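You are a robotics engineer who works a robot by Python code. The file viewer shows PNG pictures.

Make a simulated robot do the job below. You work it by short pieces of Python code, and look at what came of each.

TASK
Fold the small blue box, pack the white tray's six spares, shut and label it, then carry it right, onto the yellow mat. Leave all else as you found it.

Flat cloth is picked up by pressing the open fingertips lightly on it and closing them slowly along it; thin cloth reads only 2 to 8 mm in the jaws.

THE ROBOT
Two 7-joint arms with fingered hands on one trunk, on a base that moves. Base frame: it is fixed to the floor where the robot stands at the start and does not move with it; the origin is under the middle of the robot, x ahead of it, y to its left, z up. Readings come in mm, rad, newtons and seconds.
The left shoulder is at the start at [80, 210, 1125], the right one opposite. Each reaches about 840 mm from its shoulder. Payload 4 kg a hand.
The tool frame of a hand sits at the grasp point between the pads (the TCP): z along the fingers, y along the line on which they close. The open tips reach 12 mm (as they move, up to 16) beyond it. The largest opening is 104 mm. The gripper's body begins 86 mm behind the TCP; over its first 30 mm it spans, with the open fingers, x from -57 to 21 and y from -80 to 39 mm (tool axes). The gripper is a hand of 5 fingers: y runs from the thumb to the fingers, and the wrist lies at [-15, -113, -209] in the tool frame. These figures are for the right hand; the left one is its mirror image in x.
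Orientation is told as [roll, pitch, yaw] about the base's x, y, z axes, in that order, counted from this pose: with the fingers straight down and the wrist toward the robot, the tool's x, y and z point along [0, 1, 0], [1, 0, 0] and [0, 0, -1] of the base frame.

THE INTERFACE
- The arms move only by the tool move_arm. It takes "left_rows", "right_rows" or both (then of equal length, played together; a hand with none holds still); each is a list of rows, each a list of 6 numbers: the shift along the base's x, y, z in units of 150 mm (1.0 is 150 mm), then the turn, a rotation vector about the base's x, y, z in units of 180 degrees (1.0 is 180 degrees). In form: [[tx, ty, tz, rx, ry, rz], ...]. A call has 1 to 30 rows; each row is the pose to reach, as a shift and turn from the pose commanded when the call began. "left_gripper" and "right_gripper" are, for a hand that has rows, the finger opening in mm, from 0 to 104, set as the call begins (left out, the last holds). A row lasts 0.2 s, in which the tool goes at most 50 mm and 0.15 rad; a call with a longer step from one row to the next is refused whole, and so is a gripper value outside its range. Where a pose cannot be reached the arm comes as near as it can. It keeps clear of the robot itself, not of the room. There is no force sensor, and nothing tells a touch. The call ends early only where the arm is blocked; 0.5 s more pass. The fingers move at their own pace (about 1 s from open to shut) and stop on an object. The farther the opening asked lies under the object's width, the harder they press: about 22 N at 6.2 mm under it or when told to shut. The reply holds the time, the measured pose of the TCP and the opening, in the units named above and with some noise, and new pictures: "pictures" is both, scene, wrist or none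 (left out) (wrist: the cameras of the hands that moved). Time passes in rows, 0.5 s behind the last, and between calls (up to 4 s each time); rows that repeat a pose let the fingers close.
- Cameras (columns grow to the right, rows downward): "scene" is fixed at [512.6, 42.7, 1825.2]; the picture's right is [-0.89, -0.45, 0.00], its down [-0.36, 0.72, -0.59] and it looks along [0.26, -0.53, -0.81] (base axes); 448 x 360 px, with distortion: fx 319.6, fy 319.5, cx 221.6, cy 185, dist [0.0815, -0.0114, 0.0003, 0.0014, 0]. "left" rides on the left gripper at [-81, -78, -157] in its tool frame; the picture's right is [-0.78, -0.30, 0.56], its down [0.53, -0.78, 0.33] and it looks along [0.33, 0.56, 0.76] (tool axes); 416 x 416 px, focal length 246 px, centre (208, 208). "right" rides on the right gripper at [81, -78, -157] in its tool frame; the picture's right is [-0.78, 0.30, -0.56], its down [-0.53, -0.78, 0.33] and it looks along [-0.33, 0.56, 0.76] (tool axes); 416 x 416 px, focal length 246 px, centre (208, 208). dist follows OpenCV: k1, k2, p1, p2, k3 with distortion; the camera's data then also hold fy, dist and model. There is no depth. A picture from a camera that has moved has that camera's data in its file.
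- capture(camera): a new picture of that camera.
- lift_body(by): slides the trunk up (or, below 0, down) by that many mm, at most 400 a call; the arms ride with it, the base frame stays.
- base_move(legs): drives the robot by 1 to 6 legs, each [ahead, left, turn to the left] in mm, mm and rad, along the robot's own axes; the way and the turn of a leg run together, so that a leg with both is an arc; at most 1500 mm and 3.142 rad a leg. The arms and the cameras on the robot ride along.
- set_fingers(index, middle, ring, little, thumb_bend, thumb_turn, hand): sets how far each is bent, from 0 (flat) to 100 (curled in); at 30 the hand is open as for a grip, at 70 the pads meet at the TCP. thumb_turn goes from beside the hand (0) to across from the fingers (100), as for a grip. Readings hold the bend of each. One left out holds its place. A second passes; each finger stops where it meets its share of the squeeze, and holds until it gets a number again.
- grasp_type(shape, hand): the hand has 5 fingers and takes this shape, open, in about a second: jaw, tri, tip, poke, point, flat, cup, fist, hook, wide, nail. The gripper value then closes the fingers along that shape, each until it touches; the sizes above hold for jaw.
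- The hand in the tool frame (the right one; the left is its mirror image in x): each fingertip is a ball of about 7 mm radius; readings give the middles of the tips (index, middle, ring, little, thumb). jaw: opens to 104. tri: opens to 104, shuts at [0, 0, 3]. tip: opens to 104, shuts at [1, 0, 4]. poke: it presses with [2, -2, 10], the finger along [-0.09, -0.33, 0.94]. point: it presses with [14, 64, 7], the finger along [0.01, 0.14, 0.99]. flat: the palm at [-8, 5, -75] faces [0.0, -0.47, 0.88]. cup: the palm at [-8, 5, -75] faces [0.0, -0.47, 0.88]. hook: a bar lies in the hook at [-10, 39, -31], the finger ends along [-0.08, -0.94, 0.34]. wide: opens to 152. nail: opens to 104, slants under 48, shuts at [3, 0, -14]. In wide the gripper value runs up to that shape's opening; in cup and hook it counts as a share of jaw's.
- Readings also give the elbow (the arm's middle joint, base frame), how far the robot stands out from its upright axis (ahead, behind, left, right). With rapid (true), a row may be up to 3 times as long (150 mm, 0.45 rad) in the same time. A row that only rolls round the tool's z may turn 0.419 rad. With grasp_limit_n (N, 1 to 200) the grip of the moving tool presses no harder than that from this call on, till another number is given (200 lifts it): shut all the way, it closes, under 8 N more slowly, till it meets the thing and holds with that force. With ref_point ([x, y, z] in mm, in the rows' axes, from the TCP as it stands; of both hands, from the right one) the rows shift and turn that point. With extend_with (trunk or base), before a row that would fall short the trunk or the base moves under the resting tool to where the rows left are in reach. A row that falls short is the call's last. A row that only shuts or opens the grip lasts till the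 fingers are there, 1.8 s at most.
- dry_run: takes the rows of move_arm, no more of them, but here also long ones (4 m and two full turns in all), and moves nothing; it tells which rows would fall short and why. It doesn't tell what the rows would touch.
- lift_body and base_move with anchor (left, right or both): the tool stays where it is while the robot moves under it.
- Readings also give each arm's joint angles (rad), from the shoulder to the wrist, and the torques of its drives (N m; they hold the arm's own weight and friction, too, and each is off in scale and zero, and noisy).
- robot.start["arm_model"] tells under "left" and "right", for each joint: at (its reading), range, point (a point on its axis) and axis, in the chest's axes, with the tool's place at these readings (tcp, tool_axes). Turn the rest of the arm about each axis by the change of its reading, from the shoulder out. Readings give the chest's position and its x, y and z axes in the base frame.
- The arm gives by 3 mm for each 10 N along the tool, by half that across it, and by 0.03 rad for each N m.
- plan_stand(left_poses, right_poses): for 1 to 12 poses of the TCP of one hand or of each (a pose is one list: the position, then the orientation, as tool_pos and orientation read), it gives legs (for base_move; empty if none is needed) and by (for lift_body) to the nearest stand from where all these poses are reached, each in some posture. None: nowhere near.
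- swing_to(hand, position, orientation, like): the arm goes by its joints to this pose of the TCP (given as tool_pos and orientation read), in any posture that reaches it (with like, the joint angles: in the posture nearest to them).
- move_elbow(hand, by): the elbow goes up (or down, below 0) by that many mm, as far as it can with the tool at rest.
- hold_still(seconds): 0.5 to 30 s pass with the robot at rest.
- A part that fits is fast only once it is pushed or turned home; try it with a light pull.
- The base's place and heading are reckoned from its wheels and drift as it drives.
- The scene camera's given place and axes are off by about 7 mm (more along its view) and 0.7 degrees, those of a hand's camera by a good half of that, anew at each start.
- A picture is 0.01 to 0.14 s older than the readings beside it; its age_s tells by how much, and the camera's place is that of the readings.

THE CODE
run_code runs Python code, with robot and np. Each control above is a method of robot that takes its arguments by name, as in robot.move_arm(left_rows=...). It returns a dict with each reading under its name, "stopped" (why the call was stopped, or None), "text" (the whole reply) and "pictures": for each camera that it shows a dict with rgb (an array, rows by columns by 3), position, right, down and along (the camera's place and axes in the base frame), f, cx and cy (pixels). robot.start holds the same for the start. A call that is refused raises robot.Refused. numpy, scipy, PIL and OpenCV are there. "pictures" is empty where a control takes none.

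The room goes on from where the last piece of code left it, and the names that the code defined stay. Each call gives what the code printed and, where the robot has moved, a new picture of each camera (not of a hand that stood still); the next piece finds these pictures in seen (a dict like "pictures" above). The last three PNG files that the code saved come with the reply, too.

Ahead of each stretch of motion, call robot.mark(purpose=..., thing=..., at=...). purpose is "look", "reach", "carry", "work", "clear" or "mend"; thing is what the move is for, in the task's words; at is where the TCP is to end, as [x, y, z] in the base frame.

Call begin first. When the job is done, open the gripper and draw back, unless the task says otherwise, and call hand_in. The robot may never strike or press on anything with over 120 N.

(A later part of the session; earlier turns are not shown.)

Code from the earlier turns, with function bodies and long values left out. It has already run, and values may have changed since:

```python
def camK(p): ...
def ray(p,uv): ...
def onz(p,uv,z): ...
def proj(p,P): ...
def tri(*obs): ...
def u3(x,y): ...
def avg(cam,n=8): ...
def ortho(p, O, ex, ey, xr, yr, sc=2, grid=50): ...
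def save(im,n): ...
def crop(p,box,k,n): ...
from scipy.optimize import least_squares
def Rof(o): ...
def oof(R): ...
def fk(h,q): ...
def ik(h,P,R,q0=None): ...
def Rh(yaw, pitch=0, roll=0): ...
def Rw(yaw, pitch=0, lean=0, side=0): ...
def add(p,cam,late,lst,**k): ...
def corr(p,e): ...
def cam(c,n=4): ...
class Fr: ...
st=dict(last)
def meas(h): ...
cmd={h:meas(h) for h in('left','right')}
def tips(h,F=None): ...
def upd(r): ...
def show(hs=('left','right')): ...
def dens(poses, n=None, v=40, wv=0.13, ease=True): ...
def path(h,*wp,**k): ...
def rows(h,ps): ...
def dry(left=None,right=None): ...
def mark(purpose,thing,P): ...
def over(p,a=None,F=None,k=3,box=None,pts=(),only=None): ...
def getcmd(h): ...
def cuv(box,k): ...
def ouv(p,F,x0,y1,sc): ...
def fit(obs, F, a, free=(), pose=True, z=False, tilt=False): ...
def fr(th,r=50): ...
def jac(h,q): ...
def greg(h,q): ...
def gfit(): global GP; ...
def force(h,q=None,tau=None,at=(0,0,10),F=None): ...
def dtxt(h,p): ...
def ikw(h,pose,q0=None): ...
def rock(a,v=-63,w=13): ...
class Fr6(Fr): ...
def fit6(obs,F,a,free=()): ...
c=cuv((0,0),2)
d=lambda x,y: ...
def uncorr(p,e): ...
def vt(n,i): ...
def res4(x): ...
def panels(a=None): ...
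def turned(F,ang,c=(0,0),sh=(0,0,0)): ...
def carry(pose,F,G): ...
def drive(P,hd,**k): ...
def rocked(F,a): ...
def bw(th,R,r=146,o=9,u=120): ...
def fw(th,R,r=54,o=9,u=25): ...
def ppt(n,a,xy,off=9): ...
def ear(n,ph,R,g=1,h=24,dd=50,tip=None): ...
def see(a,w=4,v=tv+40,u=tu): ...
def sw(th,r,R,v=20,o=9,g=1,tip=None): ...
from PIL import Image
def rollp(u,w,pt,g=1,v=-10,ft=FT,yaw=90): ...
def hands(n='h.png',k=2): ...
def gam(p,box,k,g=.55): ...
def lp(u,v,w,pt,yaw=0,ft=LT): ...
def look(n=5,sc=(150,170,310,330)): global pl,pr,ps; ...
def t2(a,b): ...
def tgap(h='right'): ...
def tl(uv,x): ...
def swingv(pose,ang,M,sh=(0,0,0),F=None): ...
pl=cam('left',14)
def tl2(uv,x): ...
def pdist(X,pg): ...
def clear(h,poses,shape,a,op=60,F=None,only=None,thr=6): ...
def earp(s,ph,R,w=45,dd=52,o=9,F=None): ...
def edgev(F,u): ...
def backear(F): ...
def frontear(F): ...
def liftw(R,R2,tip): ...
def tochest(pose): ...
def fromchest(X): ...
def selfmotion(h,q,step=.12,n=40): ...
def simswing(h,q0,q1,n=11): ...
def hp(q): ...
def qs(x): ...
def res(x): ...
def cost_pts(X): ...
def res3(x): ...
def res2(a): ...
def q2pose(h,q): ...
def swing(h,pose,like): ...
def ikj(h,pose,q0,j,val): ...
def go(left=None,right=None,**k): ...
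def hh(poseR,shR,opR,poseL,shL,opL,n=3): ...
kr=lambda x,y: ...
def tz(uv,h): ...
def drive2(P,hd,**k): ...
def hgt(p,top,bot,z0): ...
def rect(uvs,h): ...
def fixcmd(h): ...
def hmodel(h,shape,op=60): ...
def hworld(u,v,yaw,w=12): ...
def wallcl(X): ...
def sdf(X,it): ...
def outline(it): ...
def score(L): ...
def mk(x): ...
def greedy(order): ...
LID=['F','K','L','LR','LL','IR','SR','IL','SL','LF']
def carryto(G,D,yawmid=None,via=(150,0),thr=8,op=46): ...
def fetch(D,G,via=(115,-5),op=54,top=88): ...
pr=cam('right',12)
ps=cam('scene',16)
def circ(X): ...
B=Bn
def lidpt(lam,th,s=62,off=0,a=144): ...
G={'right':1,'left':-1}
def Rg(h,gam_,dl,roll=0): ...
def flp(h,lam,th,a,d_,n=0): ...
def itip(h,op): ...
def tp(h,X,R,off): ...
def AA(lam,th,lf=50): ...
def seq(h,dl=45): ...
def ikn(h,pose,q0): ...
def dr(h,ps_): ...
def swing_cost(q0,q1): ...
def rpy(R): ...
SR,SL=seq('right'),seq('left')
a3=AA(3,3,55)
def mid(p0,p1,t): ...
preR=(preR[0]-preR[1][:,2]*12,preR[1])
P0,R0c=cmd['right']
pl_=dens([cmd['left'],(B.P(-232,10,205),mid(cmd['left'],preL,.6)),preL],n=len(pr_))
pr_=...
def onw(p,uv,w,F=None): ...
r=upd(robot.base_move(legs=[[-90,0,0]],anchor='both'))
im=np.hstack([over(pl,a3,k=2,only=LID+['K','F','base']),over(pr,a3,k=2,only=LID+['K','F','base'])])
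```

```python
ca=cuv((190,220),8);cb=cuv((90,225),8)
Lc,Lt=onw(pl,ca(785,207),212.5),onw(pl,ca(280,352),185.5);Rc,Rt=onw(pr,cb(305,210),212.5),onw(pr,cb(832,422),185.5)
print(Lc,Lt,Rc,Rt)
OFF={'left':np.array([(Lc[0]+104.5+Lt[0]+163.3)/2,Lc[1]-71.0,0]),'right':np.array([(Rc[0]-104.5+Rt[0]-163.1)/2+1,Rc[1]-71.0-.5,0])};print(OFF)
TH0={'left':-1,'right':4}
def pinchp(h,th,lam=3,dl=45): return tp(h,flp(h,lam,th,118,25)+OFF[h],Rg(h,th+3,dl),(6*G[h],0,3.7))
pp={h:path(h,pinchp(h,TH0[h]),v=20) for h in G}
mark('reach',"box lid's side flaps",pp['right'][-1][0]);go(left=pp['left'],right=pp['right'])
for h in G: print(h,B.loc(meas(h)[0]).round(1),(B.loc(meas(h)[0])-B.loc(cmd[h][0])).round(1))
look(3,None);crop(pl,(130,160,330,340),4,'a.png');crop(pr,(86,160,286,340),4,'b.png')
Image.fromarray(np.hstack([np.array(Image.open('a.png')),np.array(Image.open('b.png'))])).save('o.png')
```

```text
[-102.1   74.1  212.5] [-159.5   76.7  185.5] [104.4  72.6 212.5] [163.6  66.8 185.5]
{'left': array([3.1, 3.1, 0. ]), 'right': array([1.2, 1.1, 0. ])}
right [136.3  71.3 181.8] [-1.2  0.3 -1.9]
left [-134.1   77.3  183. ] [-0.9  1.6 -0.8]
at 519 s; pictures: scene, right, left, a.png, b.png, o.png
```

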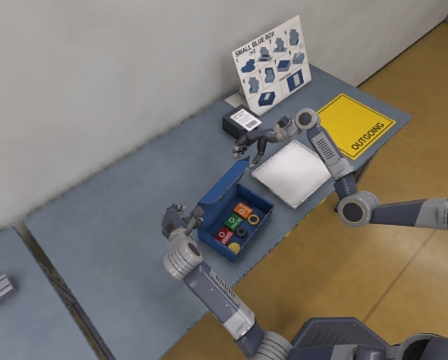

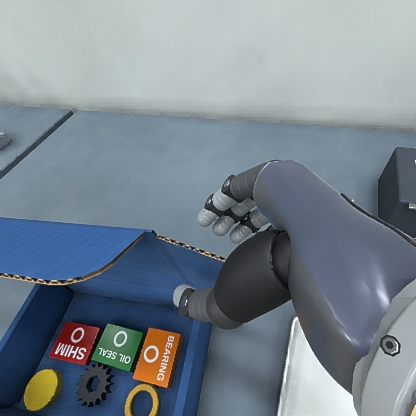

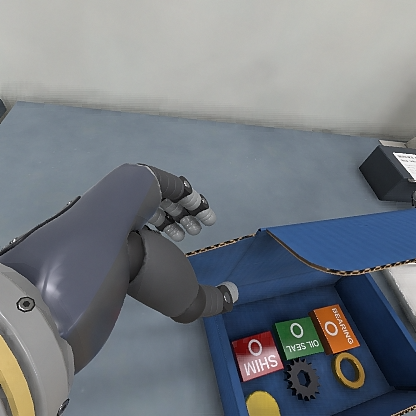

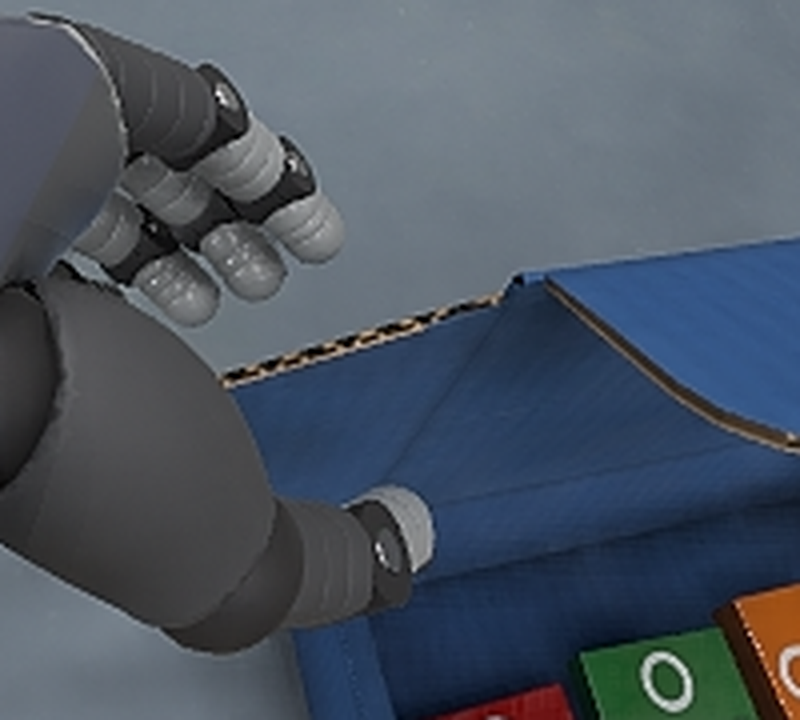

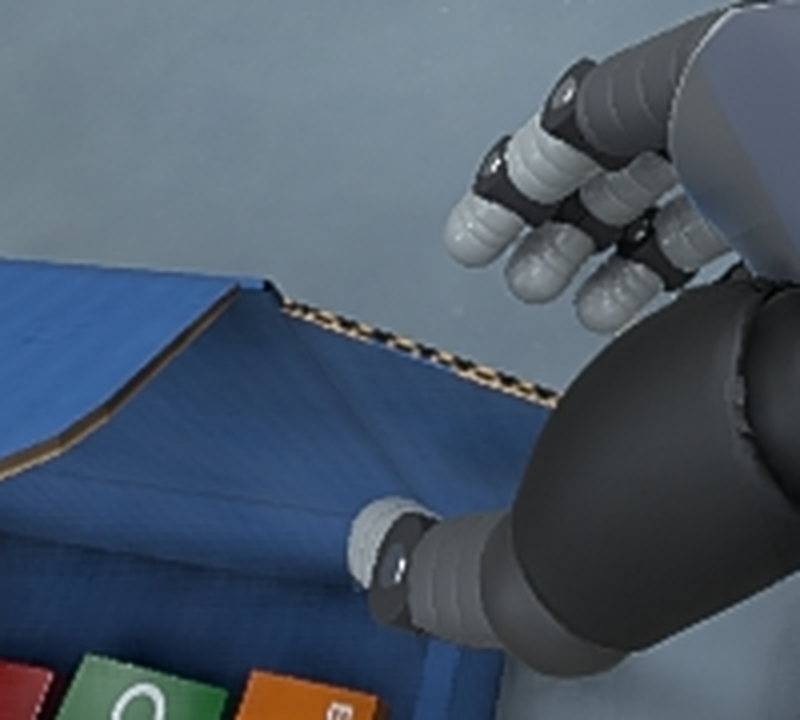

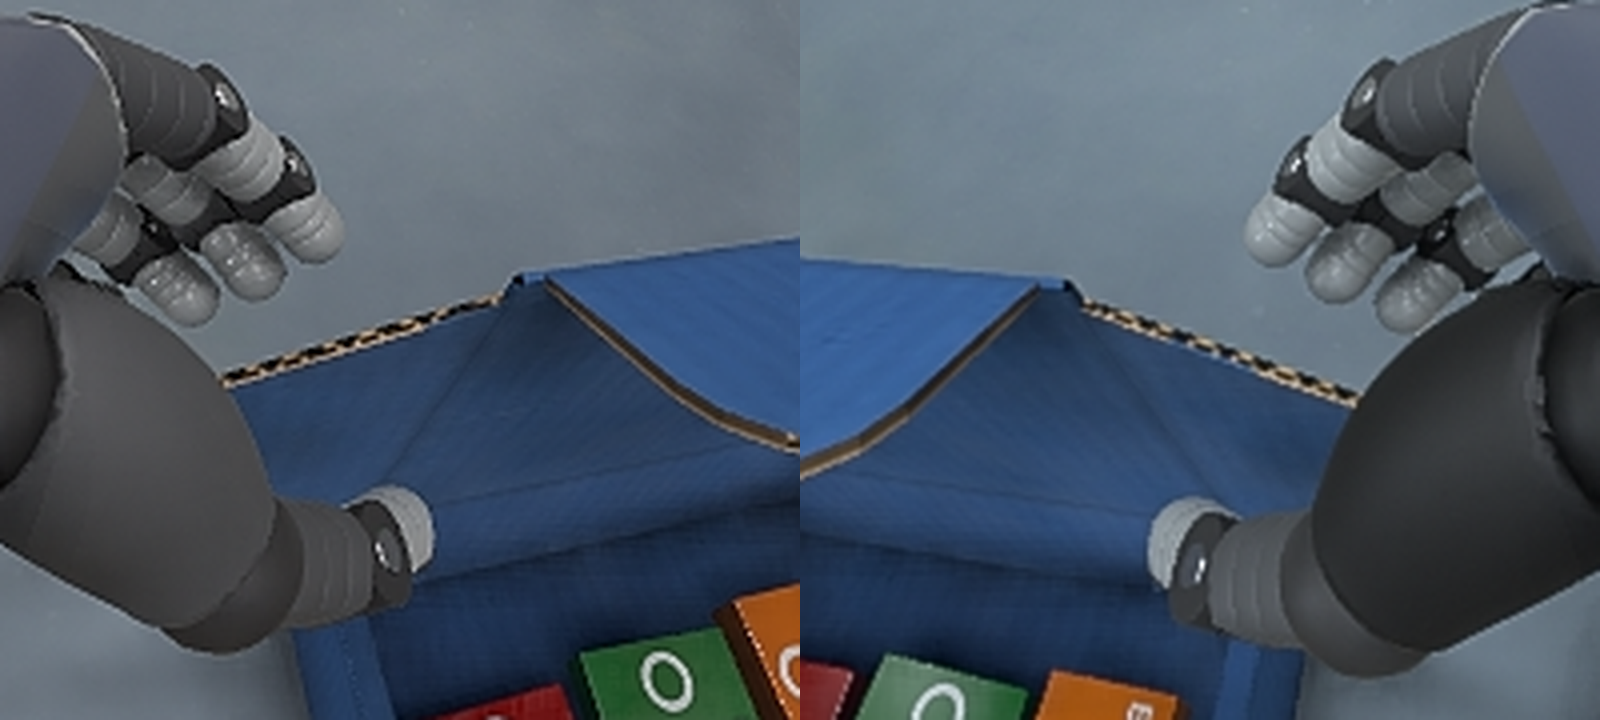

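```python
ca=cuv((130,160),4);cb=cuv((86,160),4)
print(onw(pl,ca(520,279),212.5),onw(pr,cb(270,286),212.5))
mark('work',"box lid's side flaps",pinchp('right',55)[0])
go(left=[cmd['left']],right=[cmd['right']],lg=0,rg=0)
print(st['left_finger_gap'],st['right_finger_gap'])
ts_=np.linspace(0,1,11)[1:]
pp={h:[pinchp(h,TH0[h]+(55-TH0[h])*t) for t in ts_] for h in G}
go(left=pp['left'],right=pp['right']);show()
look(4,(160,120,350,310))
a3=AA(3,55,55);im=np.hstack([over(pl,a3,k=2,only=LID+['K','F','base']),over(pr,a3,k=2,only=LID+['K','F','base'])]);Image.fromarray(im).save('o.png')
```

```text
[-99.6  73.6 212.5] [106.   72.2 212.5]
0.2 0.0
t 523.9 stopped None
left tcp [-121.1   48.8  183.9] err [-1.8 -0.5  1.2] rot [-0.3 -0.8  0.1] gap 0.2 bend [71.0, 71.0, 70.0, 72.0, 69.0, 100.0]
  tips [[-120.8, 57.1, 185.9], [-127.5, 47.8, 174.2], [-135.3, 35.1, 163.4], [-143.5, 17.5, 162.3], [-113.6, 45.6, 182.5]]
  q [0.127, 0.67, -0.49, 1.599, -0.323, -1.433, 1.714] tau [-1.64, 10.95, 0.25, 4.76, -0.02, 1.13, 0.0]
right tcp [122.6  46.7 182.9] err [-1.1 -0.6  0.2] rot [ 0.3 -0.5 -0.1] gap 0.0 bend [70.0, 71.0, 71.0, 72.0, 69.0, 100.0]
  tips [[122.5, 55.5, 184.3], [128.4, 44.4, 173.7], [137.0, 32.0, 163.5], [143.8, 15.9, 161.1], [115.0, 44.5, 180.8]]
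  q [-0.635, 0.766, 0.539, 1.461, -0.553, -1.138, 1.169] tau [-1.69, 16.1, -6.41, 2.7, 0.64, 1.37, 0.19]
at 524 s; pictures: scene, right, left, h.png, s.png, o.png
```

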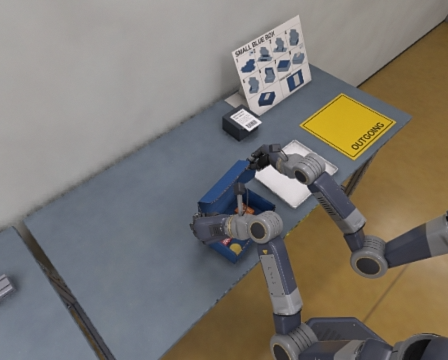

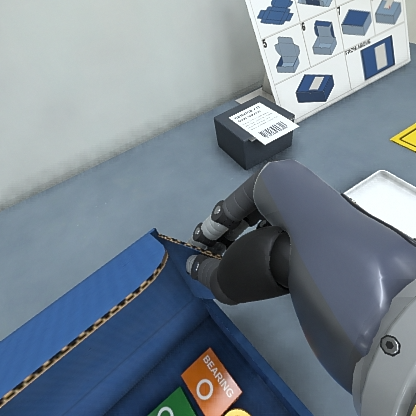

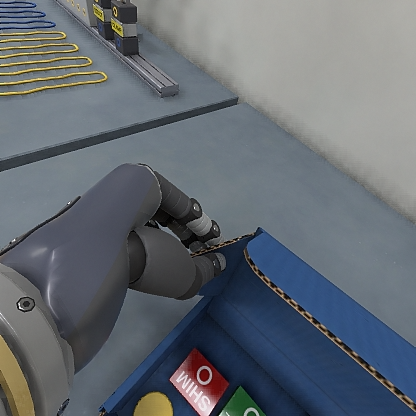

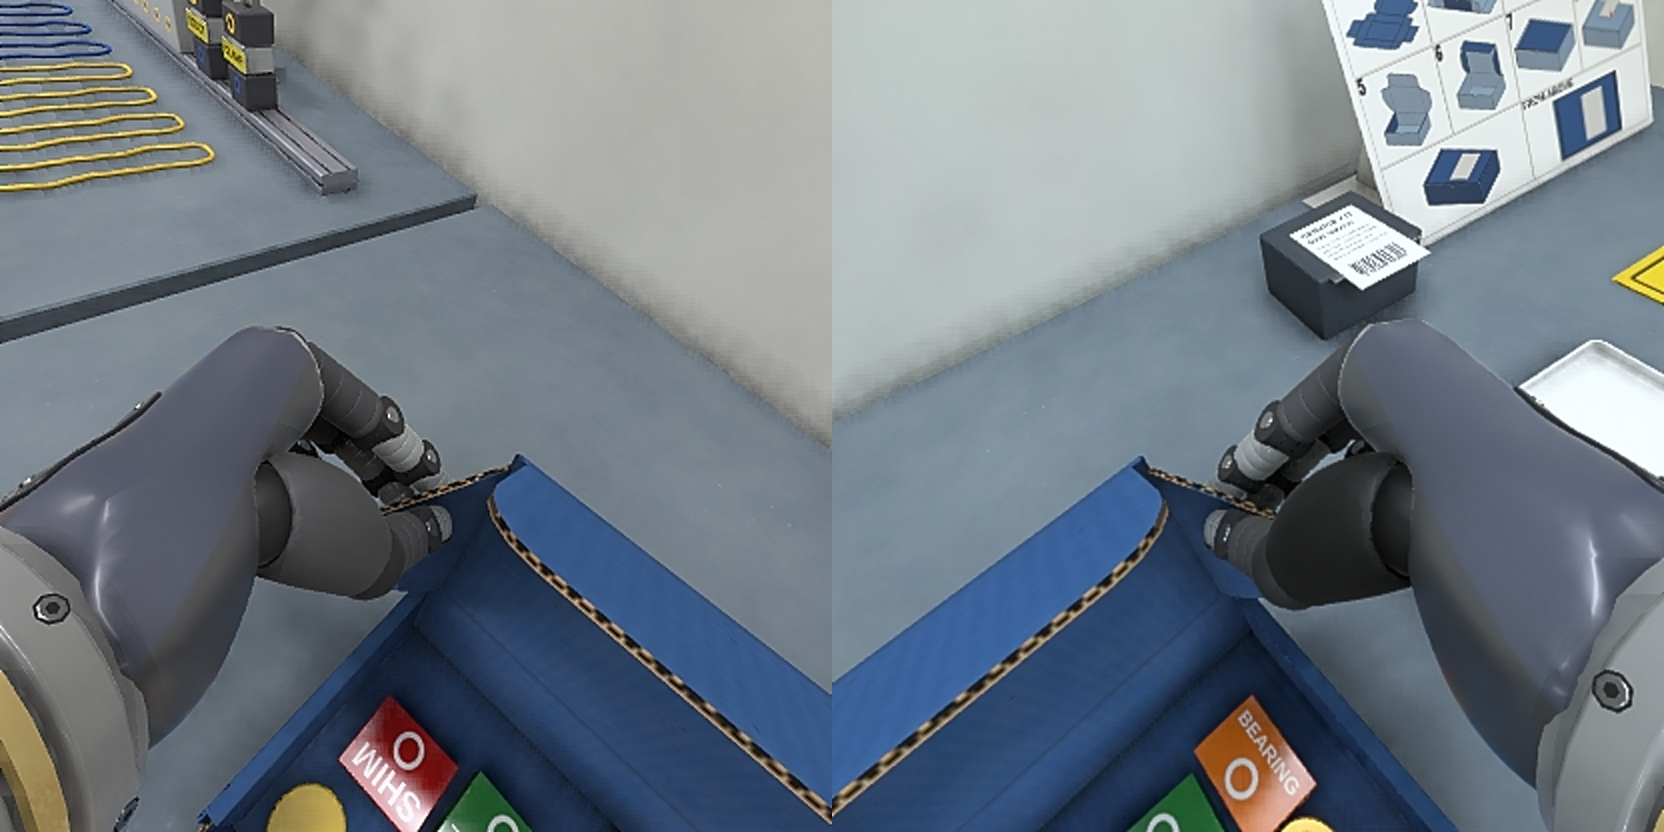

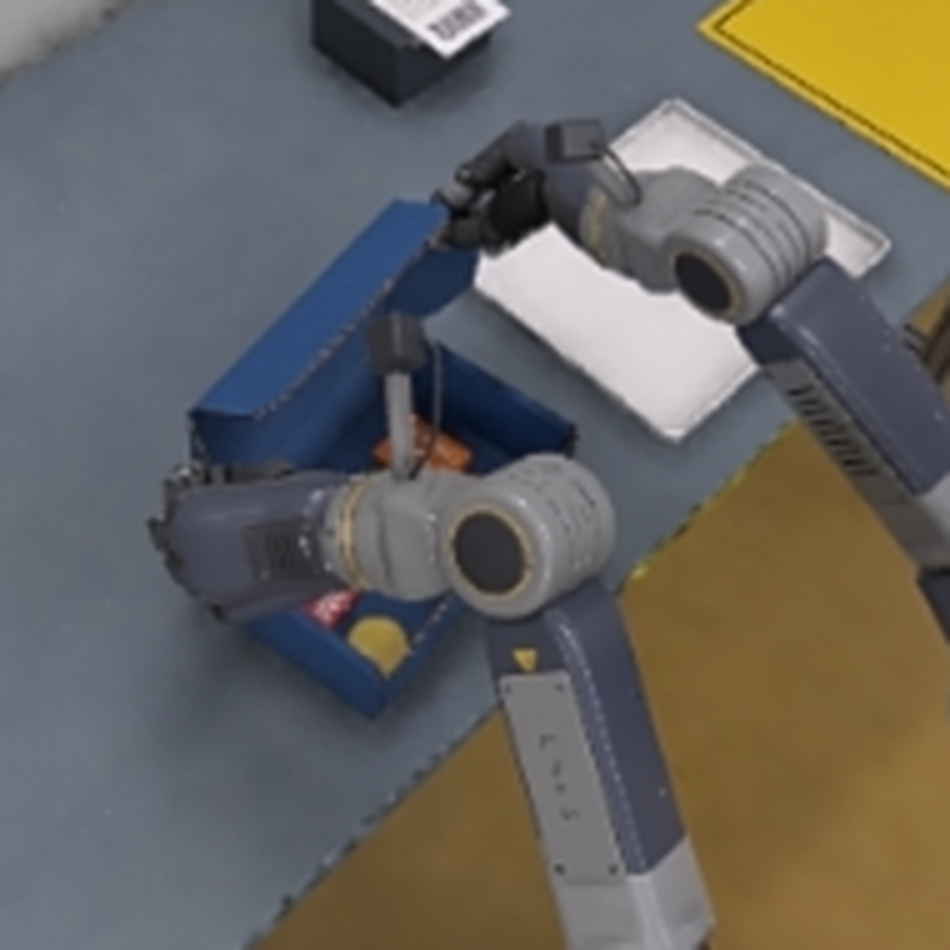

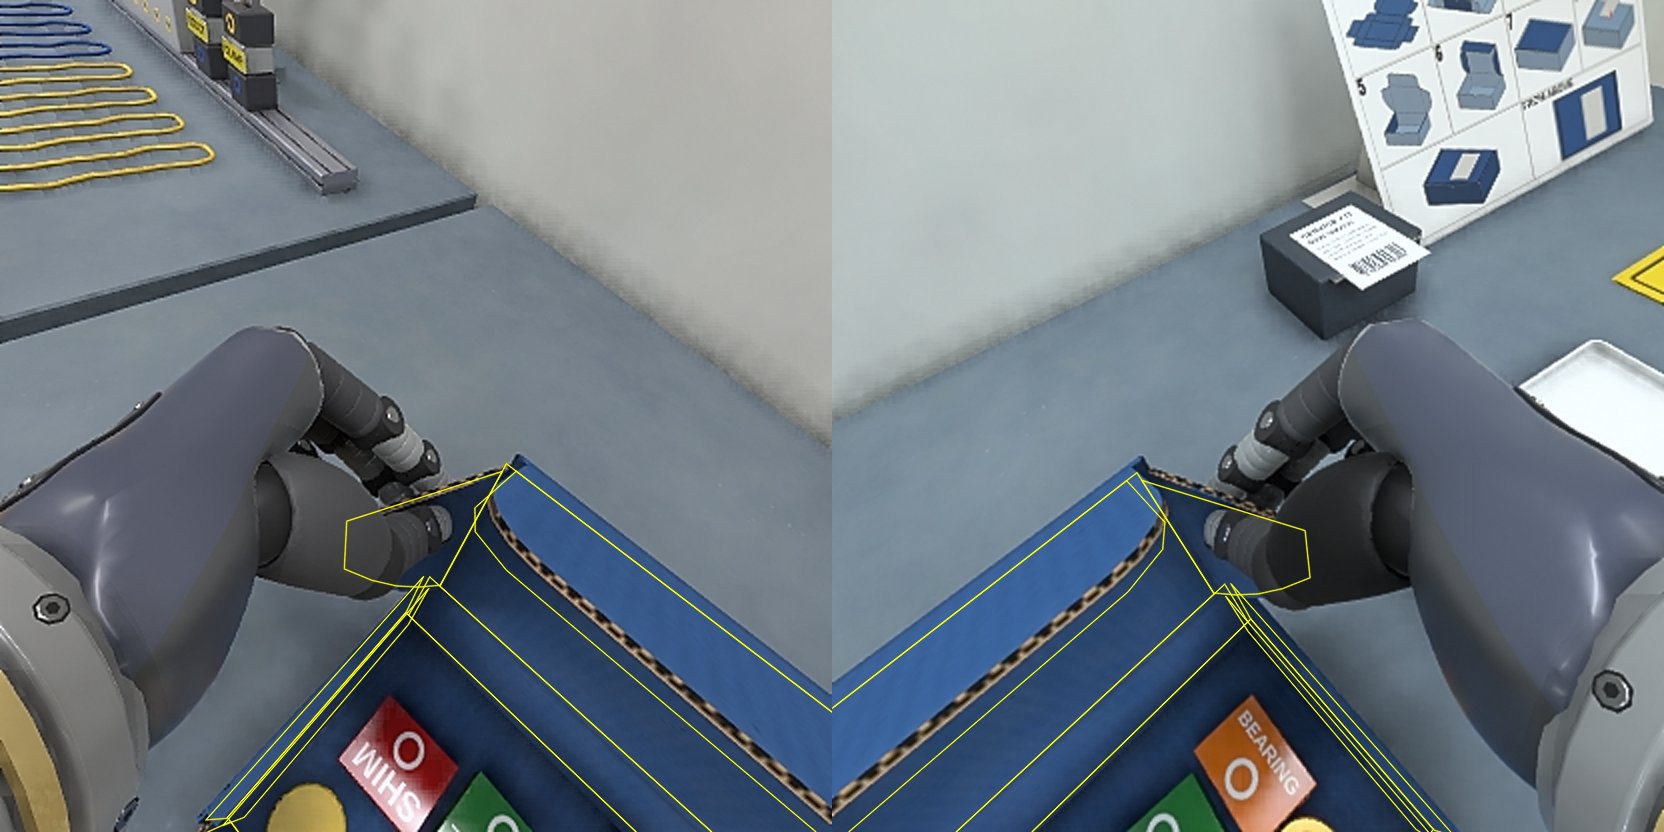

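```python
Image.fromarray(over(ps,a3,k=5,box=(160,120,350,310))).save('s.png')
def big(p,box,k,n,g=.7):
    im=np.array(Image.fromarray(p['rgb']).crop(box).resize(((box[2]-box[0])*k,(box[3]-box[1])*k),Image.LANCZOS))
    im=(255*(im/255.)**g).astype(np.uint8);Image.fromarray(im).save(n);return cuv(box[:2],k)
ca=big(pl,(90,206,320,416),5,'a.png');cb=big(pr,(100,206,330,416),5,'b.png')
```

```text
at 524 s; pictures: s.png, a.png, b.png
```

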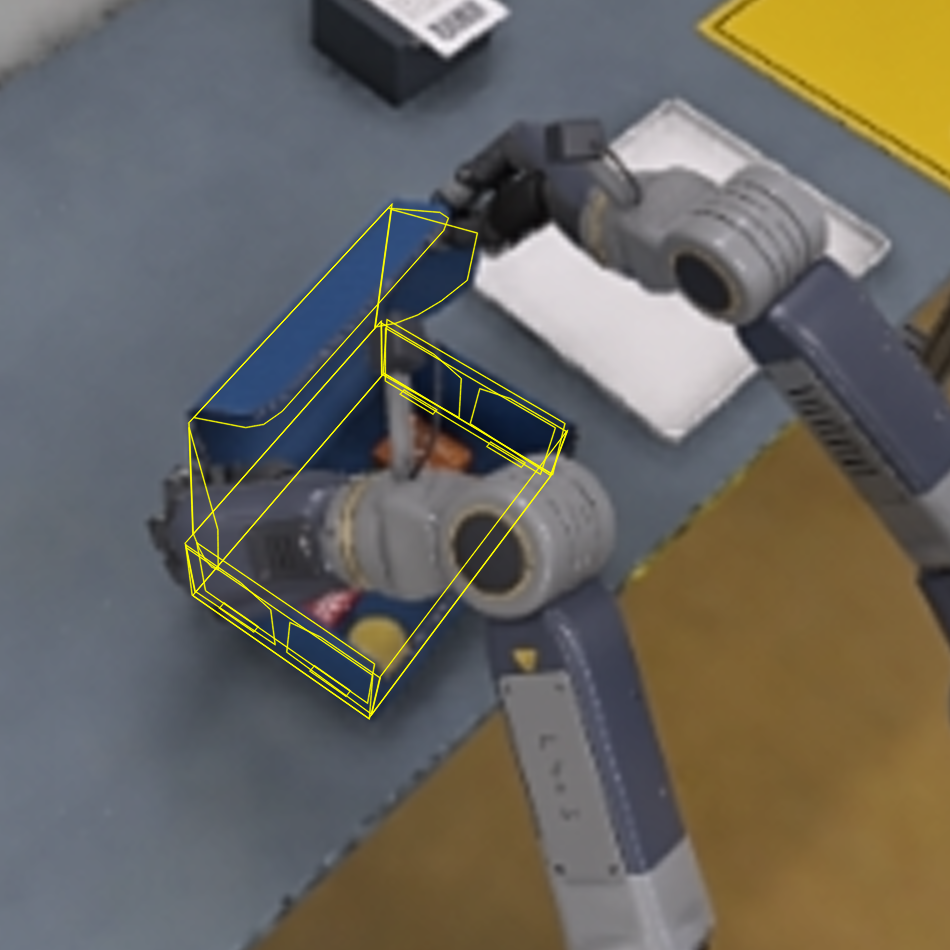

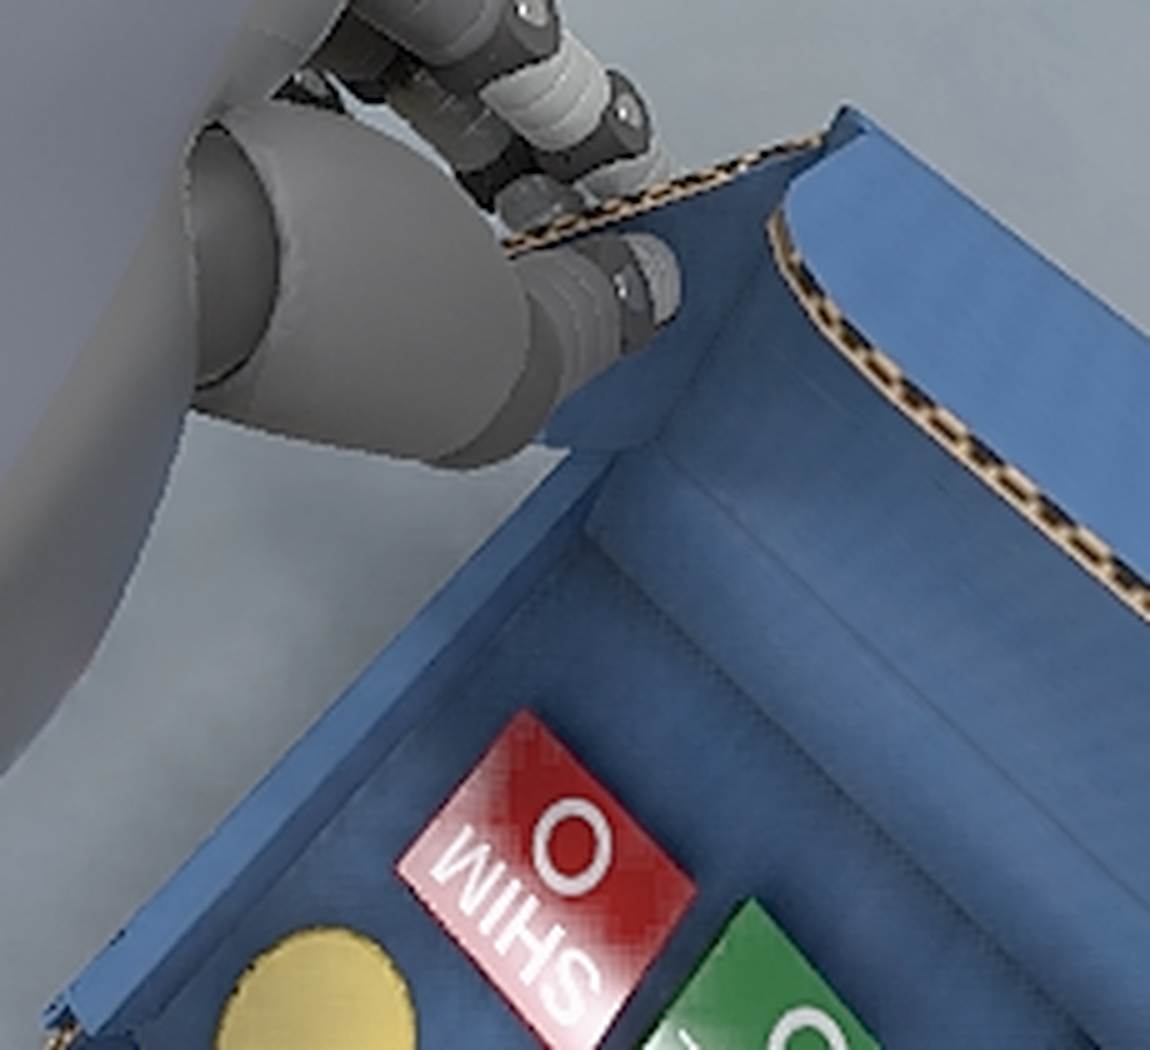

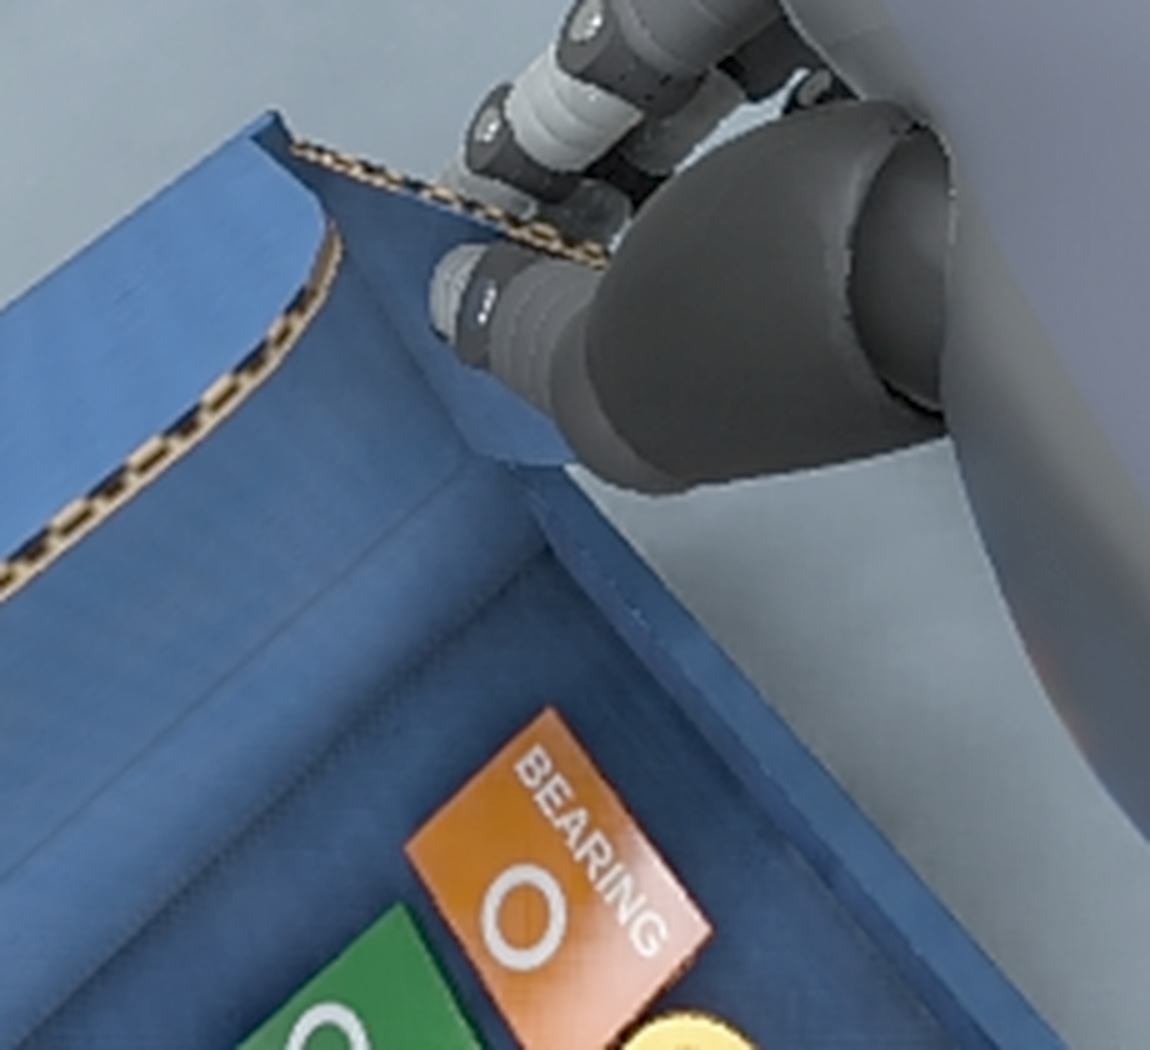

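```python
print('L corner',onw(pl,ca(848,114),213),'hinge',onw(pl,ca(650,445),69),onw(pl,ca(1148,912),69),'floor',onw(pl,ca(587,528),1),onw(pl,ca(1095,1045),1),'wall in',onw(pl,ca(618,455),69),onw(pl,ca(92,1030),69),'out',onw(pl,ca(570,452),69),onw(pl,ca(68,998),69))
print('R corner',onw(pr,cb(272,118),213),'hinge',onw(pr,cb(470,455),69),onw(pr,cb(2,880),69),'floor',onw(pr,cb(548,540),1),onw(pr,cb(20,1045),1),'wall in',onw(pr,cb(525,490),69),onw(pr,cb(1000,1046),69),'out',onw(pr,cb(570,470),69),onw(pr,cb(1062,1046),69))
print('flap top edges',onw(pl,ca(820,143),206.5),onw(pl,ca(505,247),190),'|',onw(pr,cb(296,148),206.5),onw(pr,cb(606,262),190))
print('stereo green far-left corner',B.loc(tri([(pl,ca(752,900)),(pr,cb(0,0))])[0]) if False else '')
for h in G: print(h,force(h))
```

```text
L corner [-102.2   74.8  213. ] hinge [-102.7   75.4   69. ] [32.4 72.9 69. ] floor [-105.6   72.9    1. ] [60.1 67.3  1. ] wall in [-106.8   68.2   69. ] [-110.6  -72.6   69. ] out [-115.6   60.7   69. ] [-117.3  -72.6   69. ]
R corner [108.4  72.5 213. ] hinge [106.8  74.5  69. ] [-16.8  75.9  69. ] floor [111.5  69.1   1. ] [-53.4  71.2   1. ] wall in [111.   59.4  69. ] [109.9 -67.8  69. ] out [121.4  55.5  69. ] [117.6 -74.4  69. ]
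flap top edges [-103.2   72.3  206.5] [-129.5   32.8  190. ] | [108.8  70.7 206.5] [132.2  32.1 190. ]
stereo green far-left corner 
right [-4.7 -0.3  1. ]
left [ 2.7 -2.8 -0.2]
at 524 s; pictures: none, as the robot has not moved
```

```python
Hh=np.array([75.,67.6]);OFF={'left':np.array([4.,.5,0]),'right':np.array([1.2,-.8,0])}
def holdp(h,lam,th,d_,ga,op,a=117,dl=45): return tp(h,flp(h,lam,th,a,d_,8.2)+OFF[h],Rg(h,ga,dl),itip(h,op))
pp={h:[holdp(h,1,th,d_,ga,14) for th,d_,ga in[(62,23,58),(72,22,58),(82,21.5,57),(91,21,55)]] for h in G}
for h in G: print(h,clear(h,pp[h][-1:],'jaw',AA(1,91,55),14,F=turned(B,0,sh=B.eu*OFF[h][0]-B.ev*3),thr=3))
mark('work',"box lid's side flaps",pp['right'][-1][0]);go(left=pp['left'],right=pp['right'],lg=14,rg=14)
for h in G: print(h,tips(h)[[0,4]].round(1).tolist(),st[h+'_finger_gap'])
look(3,None);ca=big(pl,(130,190,320,380),4,'a.png');cb=big(pr,(96,190,286,380),4,'b.png')
Image.fromarray(np.hstack([np.array(Image.open('a.png')),np.array(Image.open('b.png'))])).save('o.png')
```

```text
right [(('LR', 'itip'), (np.float64(0.1), 0)), (('LR', 'ttip'), (np.float64(2.9), 0))]
left [(('LL', 'itip'), (np.float64(0.1), 0)), (('LL', 'ttip'), (np.float64(2.9), 0))]
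right [[119.5, 52.4, 184.5], [92.2, 29.6, 180.1]] 21.0
left [[-116.6, 55.8, 183.2], [-91.3, 32.9, 179.8]] 18.2
at 526 s; pictures: scene, right, left, a.png, b.png, o.png
```

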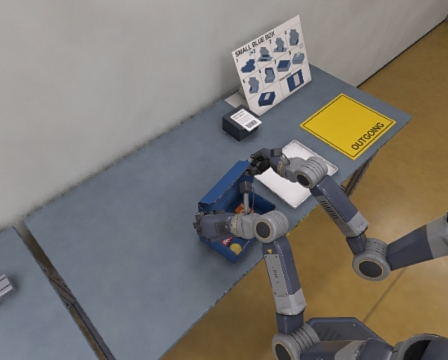

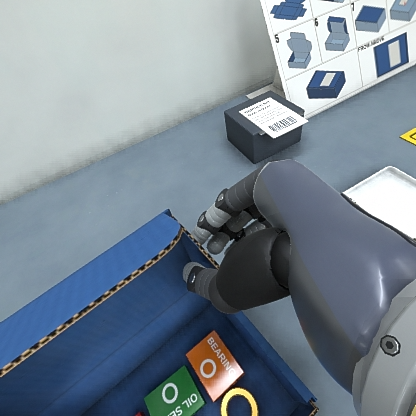

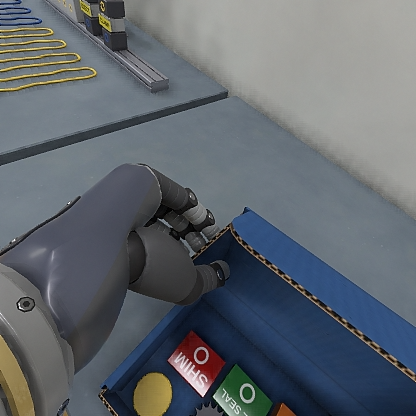

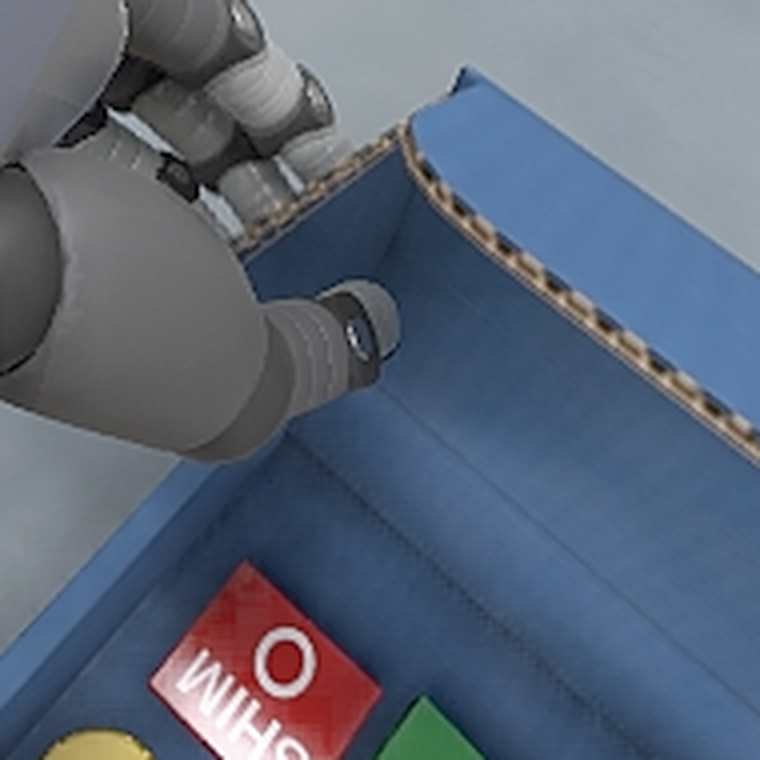

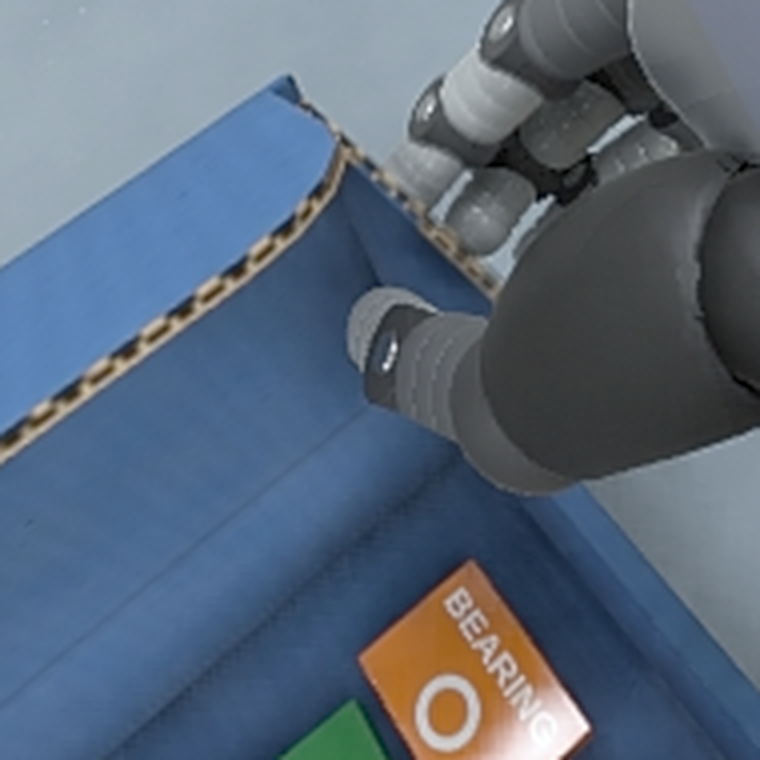

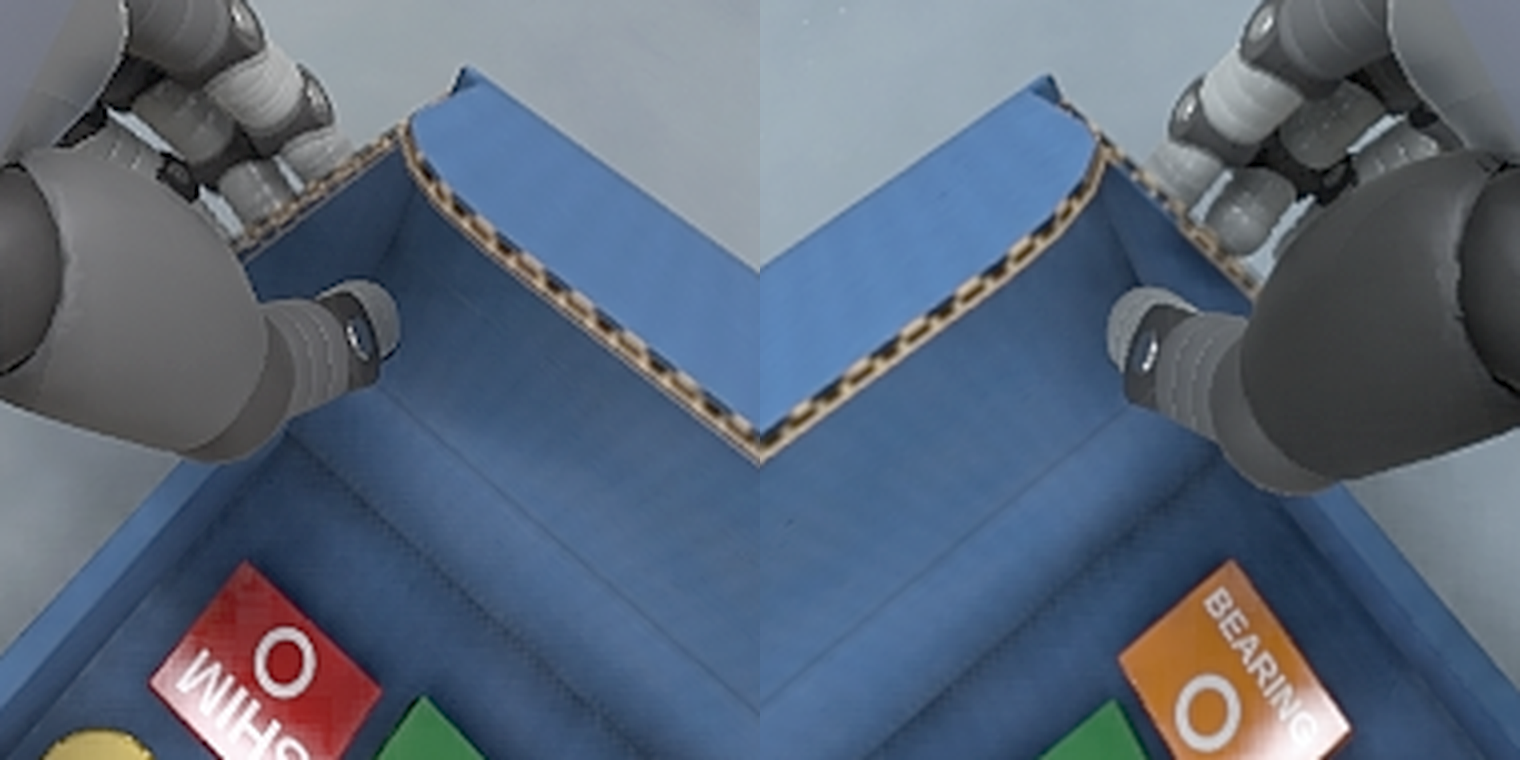

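```python
print(st['left_fingertips'],st['right_fingertips'],st['left_bend'],st['right_bend'])
def flapang(h,p,uc,u1,u2,lam=1):
    g=G[h];C_=onw(p,uc,213)
    def f(x):
        o=[]
        for uv in(u1,u2):
            A_=B.P(C_+[0,0,-6.5]);t=np.radians(x[0]);B_=B.P(C_+[g*59*np.cos(t),-59*np.sin(t),-27.5]);c_,v_=ray(p,uv);nn=np.cross(A_-c_,B_-c_);o.append(v_@nn/np.linalg.norm(nn)*246)
        return o
    r=least_squares(f,[70.]);return C_,r.x.round(1),r.fun.round(1)
print(flapang('left',pl,ca(467,73),ca(330,183),ca(245,243)),flapang('right',pr,cb(287,80),cb(420,212),cb(492,290)))
print('hinge',onw(pl,ca(385,392),69),onw(pl,ca(758,712),69),onw(pr,cb(365,408),69),onw(pr,cb(2,705),69))
show()
```

```text
[[-5.1, 19.0, 4.3], [11.2, 15.9, 3.9], [27.6, 13.6, 0.0], [41.5, 16.0, -11.9], [0.6, -14.8, 3.2]] [[5.6, 19.3, 2.2], [-10.8, 14.9, 5.0], [-28.4, 13.8, 0.1], [-42.3, 16.5, -11.8], [-0.1, -16.1, 3.1]] [61.0, 63.0, 65.0, 65.0, 65.0, 100.0] [63.0, 64.0, 65.0, 65.0, 64.0, 100.0]
(array([-101.3,   73.7,  213. ]), array([73.6]), array([ 0., -0.])) (array([107.6,  70.4, 213. ]), array([82.9]), array([-1. ,  0.6]))
hinge [-82.9  76.6  69. ] [44.4 74.2 69. ] [86.3 74.9 69. ] [-32.8  77.   69. ]
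t 525.2 stopped None
left tcp [-104.6   39.6  182.5] err [-3.8  1.  -0.1] rot [-0.5 -0.5  0.8] gap 18.2 bend [61.0, 63.0, 65.0, 65.0, 65.0, 100.0]
  tips [[-116.6, 55.8, 183.2], [-120.6, 44.4, 171.8], [-126.7, 31.3, 162.7], [-138.9, 17.6, 161.1], [-91.3, 32.9, 179.8]]
  q [0.105, 0.656, -0.499, 1.625, -0.316, -1.442, 1.705] tau [-1.81, 10.6, -0.09, 5.57, 0.14, 1.46, -0.1]
right tcp [106.7  36.9 182.2] err [ 0.7 -0.4 -0.4] rot [ 0.5 -0.3 -0.5] gap 21.0 bend [63.0, 64.0, 65.0, 65.0, 64.0, 100.0]
  tips [[119.5, 52.4, 184.5], [121.2, 42.0, 170.9], [129.2, 28.3, 161.8], [141.8, 14.8, 160.2], [92.2, 29.6, 180.1]]
  q [-0.663, 0.744, 0.534, 1.501, -0.522, -1.159, 1.148] tau [-1.24, 14.19, -5.99, 2.68, 0.89, 1.39, 0.02]
at 526 s; pictures: none, as the robot has not moved
```

```python
OFF={'left':np.array([6.,0.,0]),'right':np.array([1.,-1.2,0])}
steps=[(88,21,50,48),(90,20.5,43,66),(92,20,36,82),(93,19.5,30,94),(95,19.5,30,100)]
pp={h:[holdp(h,1,th,d_,ga,op) for th,d_,ga,op in steps] for h in G}
print([hh(a,'jaw',s[3]+15,b,'jaw',s[3]+15,1) for a,b,s in zip(pp['right'],pp['left'],steps)])
mark('work',"box lid's side flaps",pp['right'][-1][0]);go(left=pp['left'],right=pp['right'],lg=92,rg=92)
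print(st['left_fingertips'],st['right_fingertips']);show()
look(3,(160,120,350,310))
```

```text
[[(79.2, 'cam', 'cam')], [(93.0, 'ttip', 'ttip')], [(90.0, 'ttip', 'ttip')], [(96.0, 'ttip', 'ttip')], [(88.7, 'ttip', 'ttip')]]
[[-3.9, 57.0, 2.3], [11.5, 53.9, 3.0], [26.3, 54.1, 0.2], [42.7, 51.2, -17.1], [-0.7, -54.3, 3.0]] [[4.1, 55.1, 2.8], [-11.4, 54.6, 4.0], [-27.6, 53.5, -0.5], [-42.0, 51.2, -16.4], [-0.8, -54.1, 3.2]]
t 527.8 stopped None
left tcp [-86.4   1.7 183.3] err [-4.   1.7  0.7] rot [-0.8 -0.3  0.7] gap 91.3 bend [32.0, 34.0, 35.0, 35.0, 35.0, 98.0]
  tips [[-111.7, 53.0, 184.5], [-118.9, 45.1, 173.0], [-129.6, 38.9, 164.3], [-148.7, 24.3, 164.6], [-56.4, -43.6, 181.7]]
  q [0.3, 0.562, -0.506, 1.784, 0.126, -1.297, 1.239] tau [-3.45, 8.68, -1.32, 5.77, 1.28, 1.66, -0.14]
right tcp [ 93.    0.  184.1] err [3.6 1.2 1.5] rot [ 0.3  0.1 -0.4] gap 92.5 bend [33.0, 34.0, 35.0, 37.0, 34.0, 98.0]
  tips [[116.7, 50.0, 184.8], [125.1, 44.4, 172.9], [137.1, 36.0, 164.6], [154.4, 23.2, 165.6], [64.1, -45.8, 181.6]]
  q [-0.545, 0.688, 0.571, 1.62, 0.003, -1.299, 0.604] tau [-2.95, 13.49, -6.89, 2.39, 2.69, 0.67, -0.03]
at 529 s; pictures: scene, right, left, h.png, s.png
```

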